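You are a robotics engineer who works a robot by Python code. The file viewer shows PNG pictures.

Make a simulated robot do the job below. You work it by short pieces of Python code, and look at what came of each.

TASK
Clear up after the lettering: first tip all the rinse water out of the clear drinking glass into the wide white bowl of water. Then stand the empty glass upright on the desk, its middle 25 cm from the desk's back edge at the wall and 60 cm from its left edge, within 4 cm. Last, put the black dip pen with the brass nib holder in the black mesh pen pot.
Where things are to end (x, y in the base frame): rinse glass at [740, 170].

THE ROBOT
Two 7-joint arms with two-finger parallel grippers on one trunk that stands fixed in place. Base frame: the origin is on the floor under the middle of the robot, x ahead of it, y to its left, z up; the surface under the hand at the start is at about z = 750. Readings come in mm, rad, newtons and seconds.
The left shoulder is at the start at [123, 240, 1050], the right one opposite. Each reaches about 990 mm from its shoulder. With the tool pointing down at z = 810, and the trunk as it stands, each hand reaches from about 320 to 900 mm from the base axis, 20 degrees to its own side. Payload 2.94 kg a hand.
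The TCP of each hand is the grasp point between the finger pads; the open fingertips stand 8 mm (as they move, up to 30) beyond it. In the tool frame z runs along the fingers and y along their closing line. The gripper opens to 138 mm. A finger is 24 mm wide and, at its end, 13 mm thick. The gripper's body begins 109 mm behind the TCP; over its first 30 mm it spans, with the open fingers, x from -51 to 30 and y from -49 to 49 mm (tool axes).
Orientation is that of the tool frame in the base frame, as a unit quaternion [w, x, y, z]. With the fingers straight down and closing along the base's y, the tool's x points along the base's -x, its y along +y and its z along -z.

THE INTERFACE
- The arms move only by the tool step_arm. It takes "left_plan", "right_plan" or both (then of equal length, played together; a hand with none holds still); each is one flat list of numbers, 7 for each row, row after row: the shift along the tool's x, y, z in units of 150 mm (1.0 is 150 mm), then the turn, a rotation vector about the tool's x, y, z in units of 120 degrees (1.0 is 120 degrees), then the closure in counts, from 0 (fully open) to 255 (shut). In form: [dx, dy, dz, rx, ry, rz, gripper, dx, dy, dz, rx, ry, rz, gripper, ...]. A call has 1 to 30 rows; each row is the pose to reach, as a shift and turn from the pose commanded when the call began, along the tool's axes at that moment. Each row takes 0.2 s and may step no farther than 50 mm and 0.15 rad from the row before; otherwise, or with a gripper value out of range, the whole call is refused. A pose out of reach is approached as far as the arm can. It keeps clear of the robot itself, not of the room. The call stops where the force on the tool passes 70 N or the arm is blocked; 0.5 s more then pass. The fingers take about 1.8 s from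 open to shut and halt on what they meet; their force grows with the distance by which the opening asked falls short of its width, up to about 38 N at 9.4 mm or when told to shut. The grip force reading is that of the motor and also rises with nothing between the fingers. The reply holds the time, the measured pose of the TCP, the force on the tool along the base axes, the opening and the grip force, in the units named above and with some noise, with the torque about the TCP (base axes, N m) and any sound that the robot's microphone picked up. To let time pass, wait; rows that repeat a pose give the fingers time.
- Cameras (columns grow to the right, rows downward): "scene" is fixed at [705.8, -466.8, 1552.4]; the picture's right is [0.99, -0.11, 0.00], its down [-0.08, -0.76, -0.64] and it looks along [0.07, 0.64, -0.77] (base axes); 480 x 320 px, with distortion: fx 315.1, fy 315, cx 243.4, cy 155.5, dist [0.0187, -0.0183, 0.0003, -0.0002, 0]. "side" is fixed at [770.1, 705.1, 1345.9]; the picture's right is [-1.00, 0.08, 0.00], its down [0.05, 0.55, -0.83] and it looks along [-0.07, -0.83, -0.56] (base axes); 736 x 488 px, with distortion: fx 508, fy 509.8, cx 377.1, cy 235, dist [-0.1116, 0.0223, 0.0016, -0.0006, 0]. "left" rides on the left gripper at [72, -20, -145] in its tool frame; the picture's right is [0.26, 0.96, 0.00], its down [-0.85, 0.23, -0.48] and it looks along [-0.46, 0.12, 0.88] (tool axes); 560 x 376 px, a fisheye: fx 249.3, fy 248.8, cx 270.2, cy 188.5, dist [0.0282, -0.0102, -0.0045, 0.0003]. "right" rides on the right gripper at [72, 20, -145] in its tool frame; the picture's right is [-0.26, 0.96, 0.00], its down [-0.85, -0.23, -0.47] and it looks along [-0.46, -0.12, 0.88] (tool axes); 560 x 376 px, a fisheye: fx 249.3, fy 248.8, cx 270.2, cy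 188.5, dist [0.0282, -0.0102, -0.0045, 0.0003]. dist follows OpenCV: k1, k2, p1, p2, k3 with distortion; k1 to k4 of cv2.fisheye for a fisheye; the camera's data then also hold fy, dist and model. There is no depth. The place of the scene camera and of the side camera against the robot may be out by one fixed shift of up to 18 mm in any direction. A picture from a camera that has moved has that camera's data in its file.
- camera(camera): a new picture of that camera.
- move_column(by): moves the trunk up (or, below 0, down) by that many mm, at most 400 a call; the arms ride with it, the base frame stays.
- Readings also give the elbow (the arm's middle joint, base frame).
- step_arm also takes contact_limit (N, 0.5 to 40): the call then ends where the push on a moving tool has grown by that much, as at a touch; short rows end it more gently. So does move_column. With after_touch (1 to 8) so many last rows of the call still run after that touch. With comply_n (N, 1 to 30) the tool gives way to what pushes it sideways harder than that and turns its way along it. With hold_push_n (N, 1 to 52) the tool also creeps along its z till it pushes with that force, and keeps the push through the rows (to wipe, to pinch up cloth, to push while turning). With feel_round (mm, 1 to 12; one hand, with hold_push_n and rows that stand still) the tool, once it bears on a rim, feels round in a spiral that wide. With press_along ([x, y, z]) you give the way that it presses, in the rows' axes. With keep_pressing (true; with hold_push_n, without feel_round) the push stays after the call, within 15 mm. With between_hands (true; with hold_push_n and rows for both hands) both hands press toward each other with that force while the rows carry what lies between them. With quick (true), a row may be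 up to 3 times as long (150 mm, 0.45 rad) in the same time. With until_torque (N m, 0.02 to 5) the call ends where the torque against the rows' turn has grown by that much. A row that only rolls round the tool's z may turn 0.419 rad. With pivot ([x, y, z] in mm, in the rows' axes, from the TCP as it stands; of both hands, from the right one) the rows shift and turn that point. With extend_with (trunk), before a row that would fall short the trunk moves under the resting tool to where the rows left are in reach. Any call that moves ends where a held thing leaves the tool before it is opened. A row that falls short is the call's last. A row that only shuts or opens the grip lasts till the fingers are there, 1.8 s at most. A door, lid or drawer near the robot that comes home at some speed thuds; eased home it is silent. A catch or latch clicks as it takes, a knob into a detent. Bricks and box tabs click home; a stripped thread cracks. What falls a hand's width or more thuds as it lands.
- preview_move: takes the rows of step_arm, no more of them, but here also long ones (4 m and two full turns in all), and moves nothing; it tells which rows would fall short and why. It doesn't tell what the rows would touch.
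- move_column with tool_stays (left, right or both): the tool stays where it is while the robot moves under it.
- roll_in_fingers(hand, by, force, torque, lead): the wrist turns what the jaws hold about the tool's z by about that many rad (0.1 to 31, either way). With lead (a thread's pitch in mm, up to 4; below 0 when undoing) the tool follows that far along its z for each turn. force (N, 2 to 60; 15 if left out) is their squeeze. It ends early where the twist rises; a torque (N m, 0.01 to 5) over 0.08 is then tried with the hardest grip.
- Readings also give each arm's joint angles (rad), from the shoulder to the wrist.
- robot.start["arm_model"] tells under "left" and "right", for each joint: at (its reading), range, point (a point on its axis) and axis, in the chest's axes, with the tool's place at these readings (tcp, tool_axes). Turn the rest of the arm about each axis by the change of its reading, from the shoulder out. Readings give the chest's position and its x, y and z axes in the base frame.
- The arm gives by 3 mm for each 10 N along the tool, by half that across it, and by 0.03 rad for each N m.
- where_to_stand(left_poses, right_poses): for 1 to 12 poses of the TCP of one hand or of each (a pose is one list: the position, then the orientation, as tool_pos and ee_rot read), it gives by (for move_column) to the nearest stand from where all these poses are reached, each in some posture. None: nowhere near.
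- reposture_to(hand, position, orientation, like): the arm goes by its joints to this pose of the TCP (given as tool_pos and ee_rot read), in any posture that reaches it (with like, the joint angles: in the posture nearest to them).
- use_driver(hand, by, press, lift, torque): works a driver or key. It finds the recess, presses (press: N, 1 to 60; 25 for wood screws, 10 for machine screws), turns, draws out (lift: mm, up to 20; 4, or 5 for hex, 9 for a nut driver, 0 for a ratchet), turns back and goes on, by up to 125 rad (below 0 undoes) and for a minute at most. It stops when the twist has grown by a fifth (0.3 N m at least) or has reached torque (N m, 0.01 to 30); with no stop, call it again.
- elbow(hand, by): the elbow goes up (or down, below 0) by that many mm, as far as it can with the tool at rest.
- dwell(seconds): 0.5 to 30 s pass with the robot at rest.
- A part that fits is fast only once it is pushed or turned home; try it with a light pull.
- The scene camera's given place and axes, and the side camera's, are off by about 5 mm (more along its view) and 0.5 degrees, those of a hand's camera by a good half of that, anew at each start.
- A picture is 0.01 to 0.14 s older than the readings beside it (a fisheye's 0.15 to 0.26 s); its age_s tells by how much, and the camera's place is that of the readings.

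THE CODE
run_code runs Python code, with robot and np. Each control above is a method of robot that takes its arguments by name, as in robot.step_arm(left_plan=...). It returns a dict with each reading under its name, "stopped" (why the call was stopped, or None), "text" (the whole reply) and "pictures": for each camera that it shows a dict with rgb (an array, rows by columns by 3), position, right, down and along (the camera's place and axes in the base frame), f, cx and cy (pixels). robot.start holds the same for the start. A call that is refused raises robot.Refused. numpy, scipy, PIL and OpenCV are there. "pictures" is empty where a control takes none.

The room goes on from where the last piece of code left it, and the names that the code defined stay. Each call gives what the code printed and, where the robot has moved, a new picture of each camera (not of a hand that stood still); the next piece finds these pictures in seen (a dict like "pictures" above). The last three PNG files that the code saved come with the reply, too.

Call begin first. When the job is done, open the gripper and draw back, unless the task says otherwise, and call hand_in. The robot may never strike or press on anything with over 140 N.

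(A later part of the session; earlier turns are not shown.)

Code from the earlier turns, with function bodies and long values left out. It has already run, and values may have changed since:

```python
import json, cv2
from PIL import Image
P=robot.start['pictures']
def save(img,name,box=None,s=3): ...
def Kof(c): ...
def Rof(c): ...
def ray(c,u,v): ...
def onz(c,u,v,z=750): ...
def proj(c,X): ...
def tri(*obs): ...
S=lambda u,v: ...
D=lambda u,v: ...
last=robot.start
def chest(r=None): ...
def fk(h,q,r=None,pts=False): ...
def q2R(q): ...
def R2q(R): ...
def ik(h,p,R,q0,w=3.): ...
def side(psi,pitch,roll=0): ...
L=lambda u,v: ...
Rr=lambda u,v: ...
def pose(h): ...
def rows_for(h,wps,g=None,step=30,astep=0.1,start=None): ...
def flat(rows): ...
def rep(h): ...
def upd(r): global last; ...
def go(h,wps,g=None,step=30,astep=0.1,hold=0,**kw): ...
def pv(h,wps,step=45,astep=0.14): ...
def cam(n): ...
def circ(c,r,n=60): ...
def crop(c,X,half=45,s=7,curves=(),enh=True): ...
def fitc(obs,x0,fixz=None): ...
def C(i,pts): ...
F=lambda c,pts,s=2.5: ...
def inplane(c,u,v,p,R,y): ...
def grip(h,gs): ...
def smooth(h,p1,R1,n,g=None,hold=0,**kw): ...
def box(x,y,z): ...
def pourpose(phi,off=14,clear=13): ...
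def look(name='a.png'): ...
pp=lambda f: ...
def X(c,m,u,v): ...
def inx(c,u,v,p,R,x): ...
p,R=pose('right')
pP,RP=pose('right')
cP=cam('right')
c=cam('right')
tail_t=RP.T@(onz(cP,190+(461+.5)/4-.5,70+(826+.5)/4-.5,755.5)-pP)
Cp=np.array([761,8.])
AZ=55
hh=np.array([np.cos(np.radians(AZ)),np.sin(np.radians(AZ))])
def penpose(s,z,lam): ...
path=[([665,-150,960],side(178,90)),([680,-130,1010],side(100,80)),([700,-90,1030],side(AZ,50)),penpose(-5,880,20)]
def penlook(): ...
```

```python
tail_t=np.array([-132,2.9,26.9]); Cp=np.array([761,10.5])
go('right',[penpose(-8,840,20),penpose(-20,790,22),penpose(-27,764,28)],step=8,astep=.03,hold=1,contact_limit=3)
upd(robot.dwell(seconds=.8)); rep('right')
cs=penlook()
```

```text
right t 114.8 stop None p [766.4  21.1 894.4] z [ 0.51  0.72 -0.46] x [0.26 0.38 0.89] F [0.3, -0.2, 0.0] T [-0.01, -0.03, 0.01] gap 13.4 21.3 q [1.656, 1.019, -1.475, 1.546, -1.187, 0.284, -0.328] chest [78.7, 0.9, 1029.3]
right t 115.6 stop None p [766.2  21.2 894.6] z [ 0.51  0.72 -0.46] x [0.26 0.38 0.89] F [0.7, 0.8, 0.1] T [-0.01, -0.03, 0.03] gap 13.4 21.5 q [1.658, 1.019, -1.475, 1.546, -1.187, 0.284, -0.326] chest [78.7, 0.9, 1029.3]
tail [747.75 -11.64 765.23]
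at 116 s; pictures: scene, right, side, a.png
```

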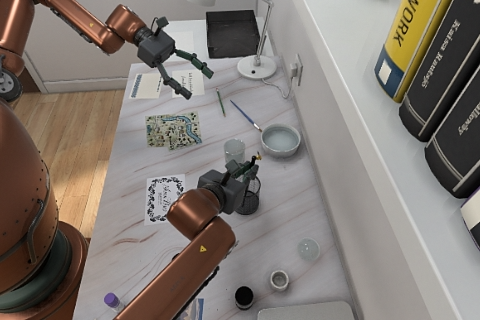

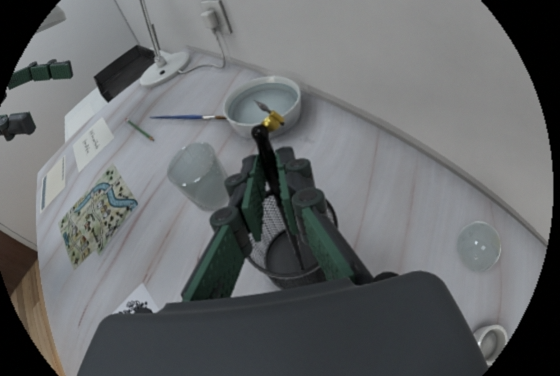

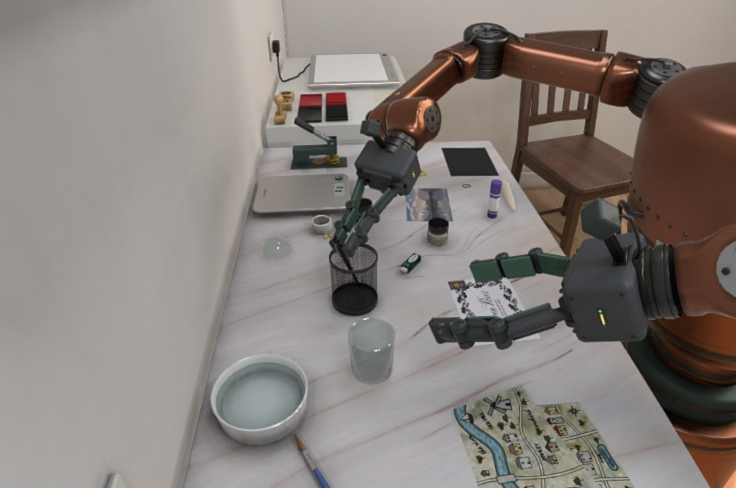

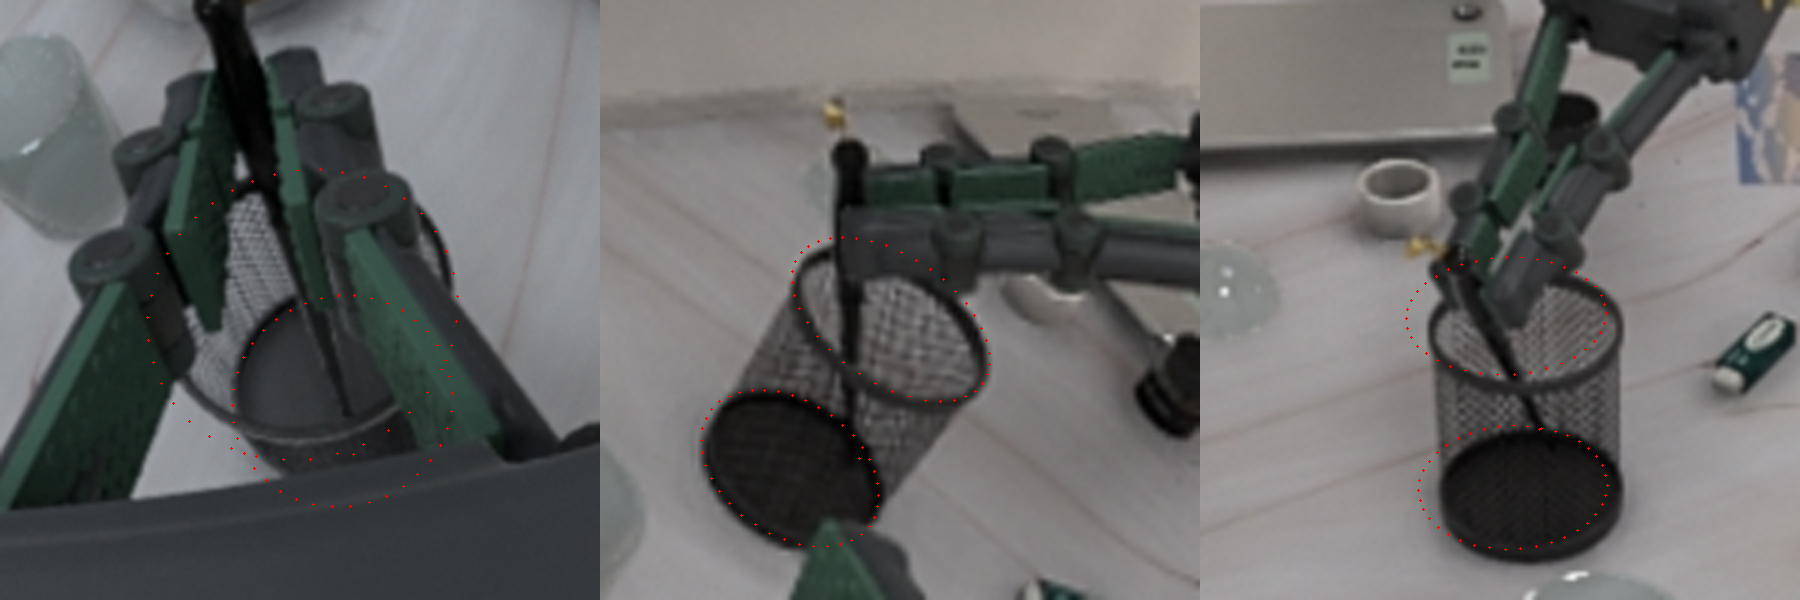

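```python
ms=[crop(k,[761,8,850],half=hf,s=sc_)[1] for k,hf,sc_ in zip(cs,(100,60,75),(3,5,4))]
o=[X(cs[0],ms[0],u,v) for u,v in [(190,390),(240,427),(300,440),(360,432),(400,410),(447,290),(435,235),(245,183)]]
o+=[X(cs[1],ms[1],u-600,v) for u,v in [(798,290),(815,330),(865,380),(930,402),(975,390),(984,355),(965,315),(825,256)]]
print(fitc(o,[761,10,845,40]))
print(fitc(o[:8],[761,10,845,40],843),fitc(o[8:],[761,10,845,40],843))
```

```text
(array([761.12,  11.27, 844.56,  39.47]), np.float64(4.277937894121514))
(array([764.14,  12.62, 843.  ,  40.3 ]), np.float64(1.4446034747779564)) (array([759.09,   9.32, 843.  ,  39.25]), np.float64(0.991801775432414))
at 116 s; pictures: none, as the robot has not moved
```

```python
Cp=np.array([761.5,11])
go('right',[penpose(-29,761,31)],step=3,astep=.02,hold=1,contact_limit=2.5)
go('right',[penpose(-29,753.5,31)],step=.8,astep=.02,contact_limit=1.8)
upd(robot.dwell(seconds=.8)); rep('right')
cs=penlook()
```

```text
right t 116.7 stop None p [769.   25.1 887.4] z [ 0.49  0.7  -0.52] x [0.3  0.42 0.86] F [0.0, -0.4, -0.2] T [-0.04, -0.03, 0.0] gap 13.4 21.8 q [1.688, 0.993, -1.497, 1.511, -1.182, 0.339, -0.304] chest [78.6, 0.9, 1029.4]
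right t 118.3 stop stopped in row 5 (right hand): the force on the tool changed by as much as was asked; the commanded pose now lies on the row's line, as far along as the tool got p [770.3  26.4 884.2] z [ 0.49  0.7  -0.52] x [0.3  0.42 0.86] F [0.4, 1.0, -0.4] T [0.02, 0.01, 0.0] gap 13.4 21.8 q [1.686, 0.991, -1.499, 1.513, -1.185, 0.337, -0.304] chest [78.7, 0.9, 1029.3]
right t 119.1 stop None p [769.   25.7 885.2] z [ 0.49  0.7  -0.51] x [0.3  0.42 0.86] F [-0.2, -0.6, 0.8] T [0.0, 0.02, 0.0] gap 13.4 21.6 q [1.686, 0.993, -1.499, 1.513, -1.185, 0.337, -0.304] chest [78.7, 0.9, 1029.3]
tail [745.25 -12.44 758.17]
at 119 s; pictures: scene, right, side, a.png
```

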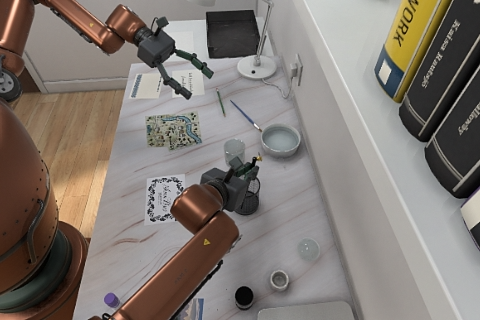

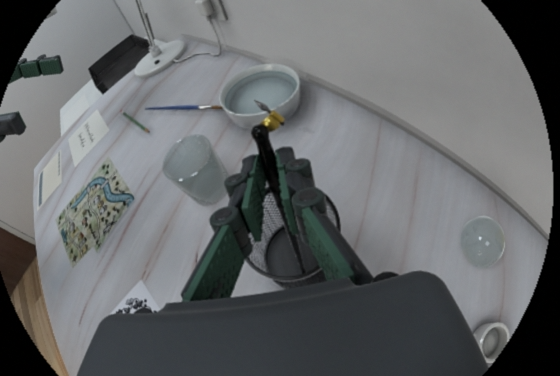

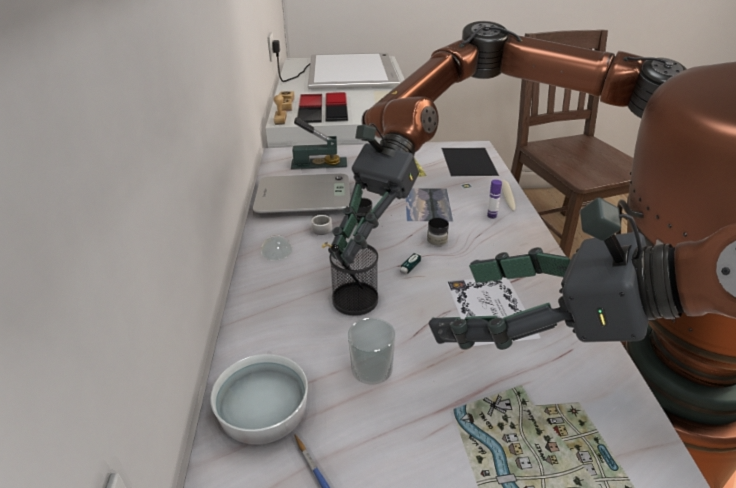

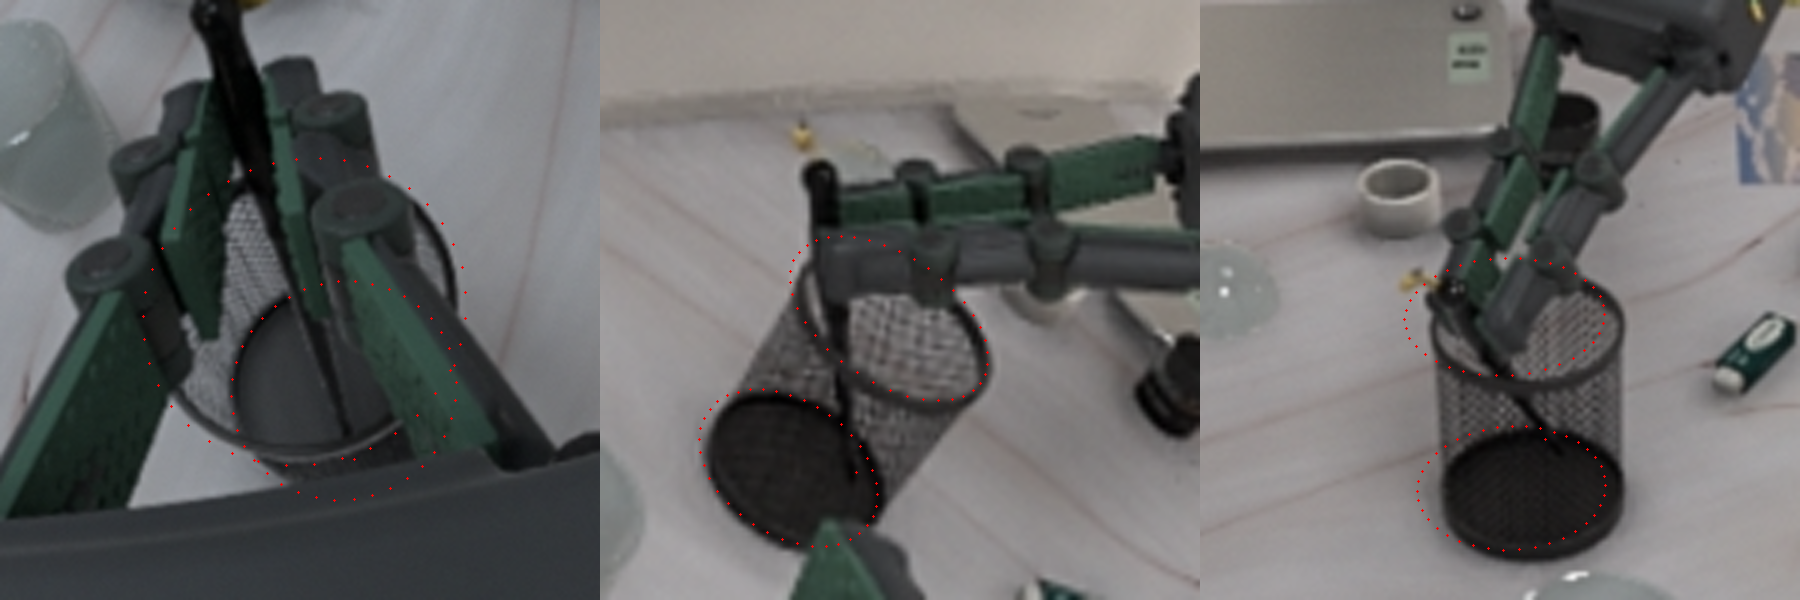

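```python
grip('right',[236,230,224,218,210,200,190,190])
upd(robot.dwell(seconds=1.5)); rep('right')
cs=penlook()
```

```text
right t 121.8 stop None p [767.8  25.1 884.8] z [ 0.48  0.71 -0.52] x [0.3  0.42 0.86] F [0.1, 0.4, -1.1] T [0.01, -0.04, -0.03] gap 35.0 0.0 q [1.689, 0.991, -1.501, 1.513, -1.187, 0.337, -0.298] chest [78.7, 0.9, 1029.3]
right t 123.3 stop None p [767.8  24.9 884.8] z [ 0.48  0.71 -0.52] x [0.3  0.42 0.86] F [0.8, -0.1, -0.2] T [-0.03, -0.01, 0.0] gap 35.0 0.4 q [1.689, 0.993, -1.501, 1.513, -1.187, 0.337, -0.298] chest [78.7, 0.9, 1029.3]
tail [743.97 -13.29 757.8 ]
at 123 s; pictures: scene, right, side, a.png
```

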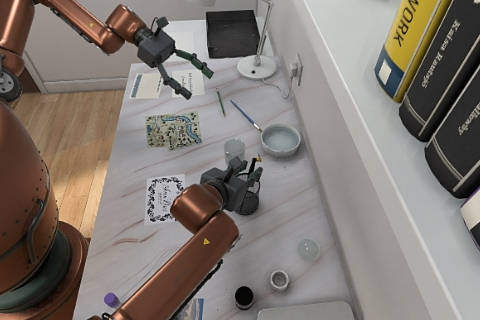

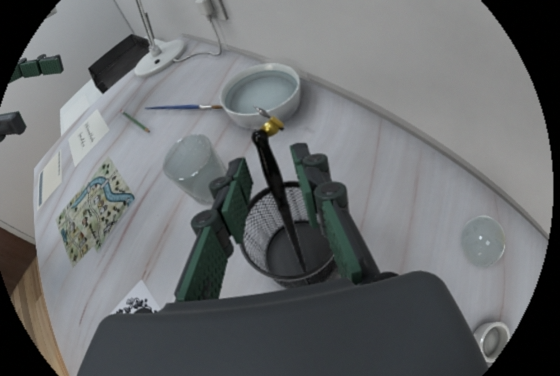

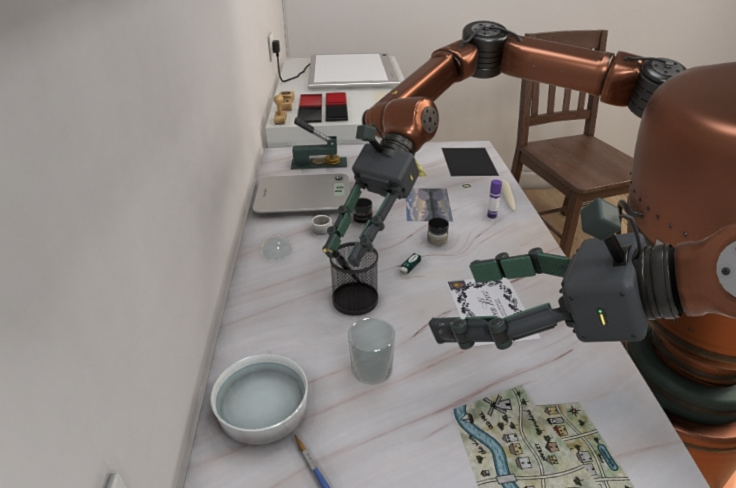

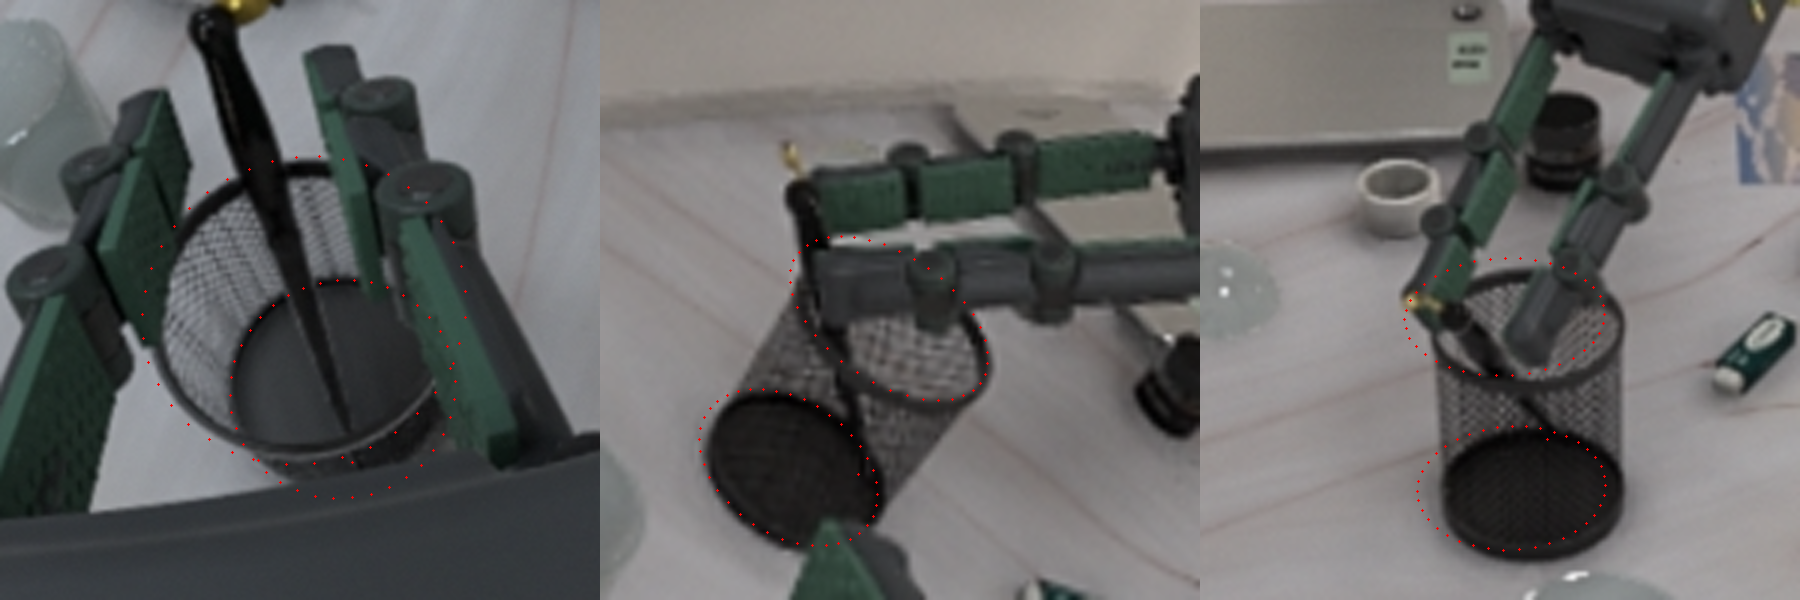

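```python
p,R=pose('right')
go('right',[(p-50*R[:,2]+[0,0,8],R),(p-130*R[:,2]+[0,0,60],R)],step=12)
p,R=pose('right')
go('right',[([660,-170,1030],side(45,40))],g=0,hold=4)
grip('left',[0,0,0])
upd(robot.dwell(seconds=6))
a=cam('side');b=cam('scene');c=cam('right');d=cam('left')
f=lambda k,bx,s:cv2.resize(k['rgb'][bx[1]:bx[3],bx[0]:bx[2]],None,fx=s,fy=s,interpolation=cv2.INTER_CUBIC)
Image.fromarray(np.hstack([f(k,(190,170,470,488),3) for k in (P['side'],a)])).save('a.png')
Image.fromarray(np.hstack([f(k,(190,90,340,290),5) for k in (P['scene'],b)])).save('b.png')
Image.fromarray(np.hstack([crop(k,[790,60,820],half=90,s=4,enh=False)[0] for k in (c,d)])).save('c.png')
```

```text
right t 127.0 stop None p [ 704.4  -63.  1014. ] z [ 0.49  0.71 -0.52] x [0.3  0.42 0.86] F [-0.1, -0.9, 0.5] T [0.02, 0.01, -0.02] gap 35.0 0.1 q [1.772, 1.326, -1.393, 1.754, -1.063, 0.524, -0.316] chest [77.3, 0.3, 1031.1]
right t 128.7 stop None p [ 660.9 -173.5 1027.5] z [ 0.54  0.54 -0.64] x [0.46 0.45 0.76] F [0.3, -0.2, 0.1] T [0.04, -0.01, 0.0] gap 138.1 0.1 q [1.874, 1.581, -1.421, 1.88, -1.157, 0.738, -0.108] chest [77.6, 0.3, 1030.9]
left t 130.1 stop None p [639.6 289.8 989.2] z [ 0.73 -0.5  -0.47] x [ 0.38 -0.27  0.88] F [-0.4, -0.1, -1.0] T [0.0, 0.0, 0.01] gap 137.7 0.0 q [0.977, 1.97, -0.81, 2.381, 1.213, -0.25, -2.494] chest [77.6, 0.2, 1030.9]
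at 136 s; pictures: scene, right, left, side, a.png, b.png, c.png
```

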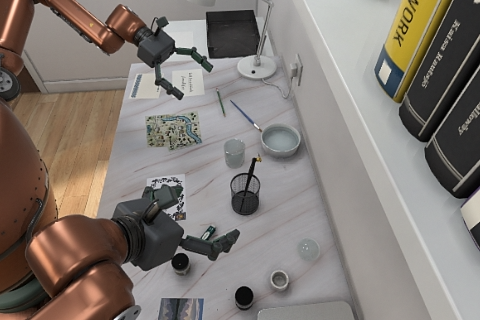

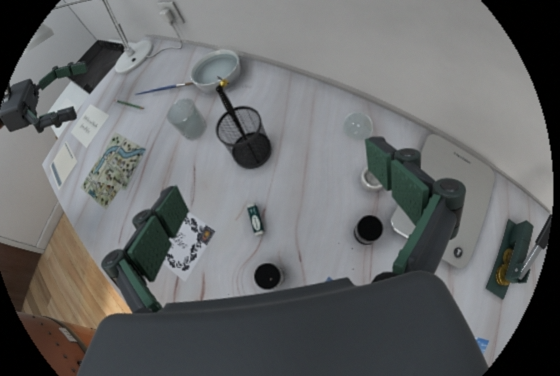

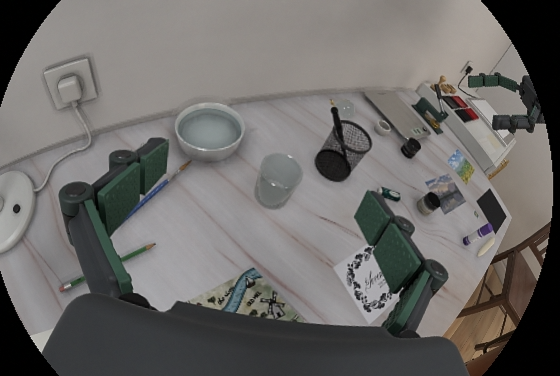

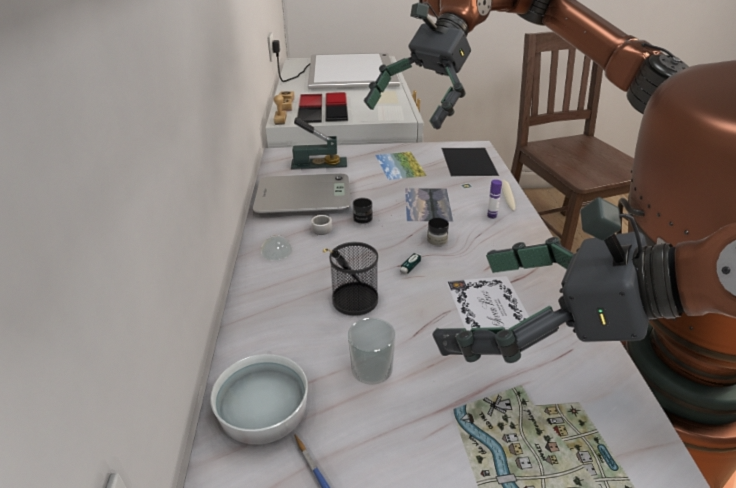

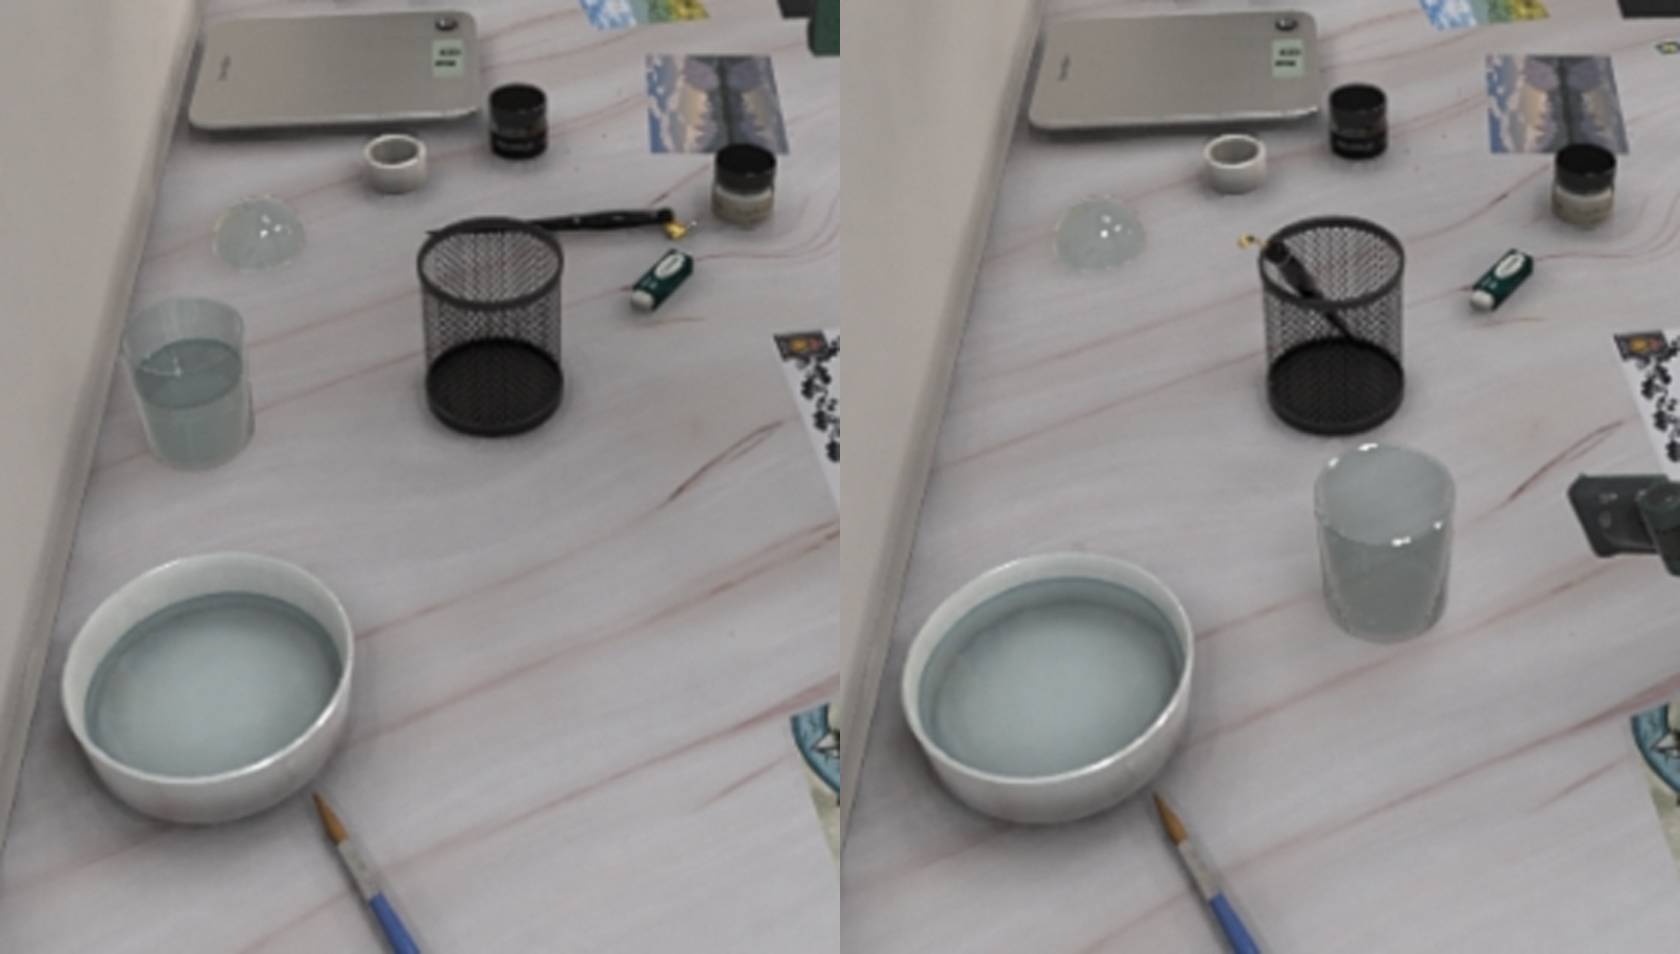

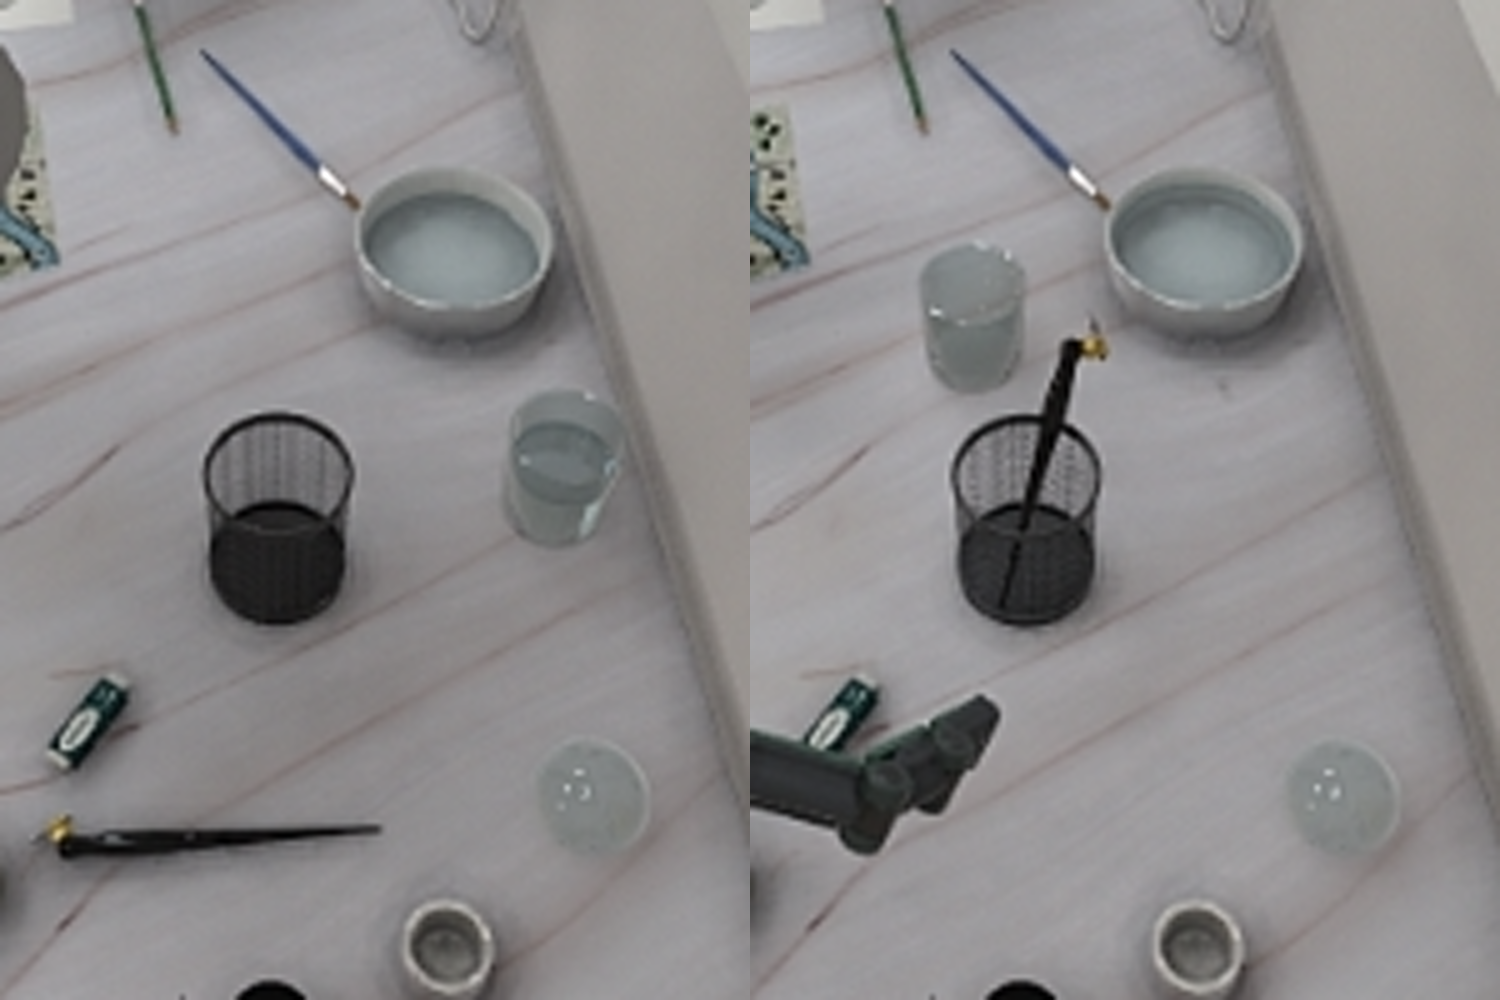

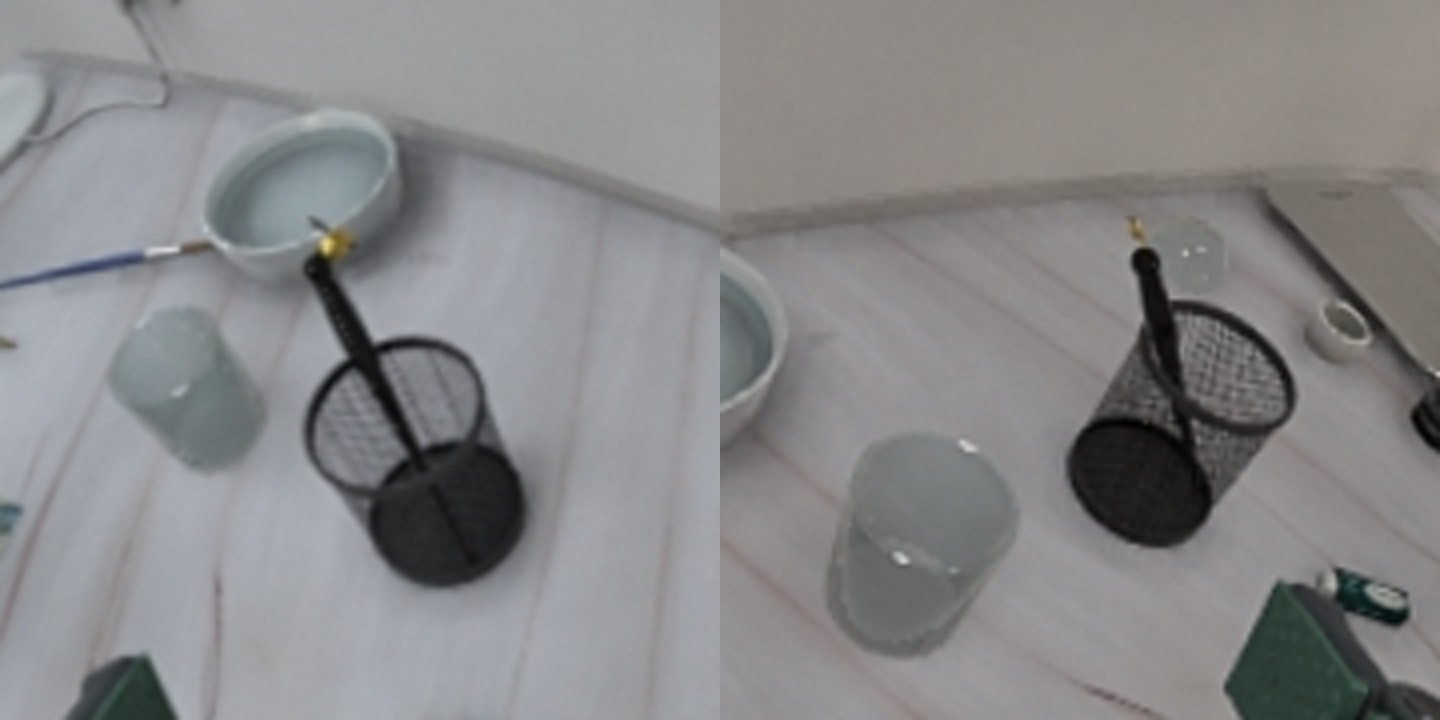

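Request:
hand_in()

```text
Handed in.
```

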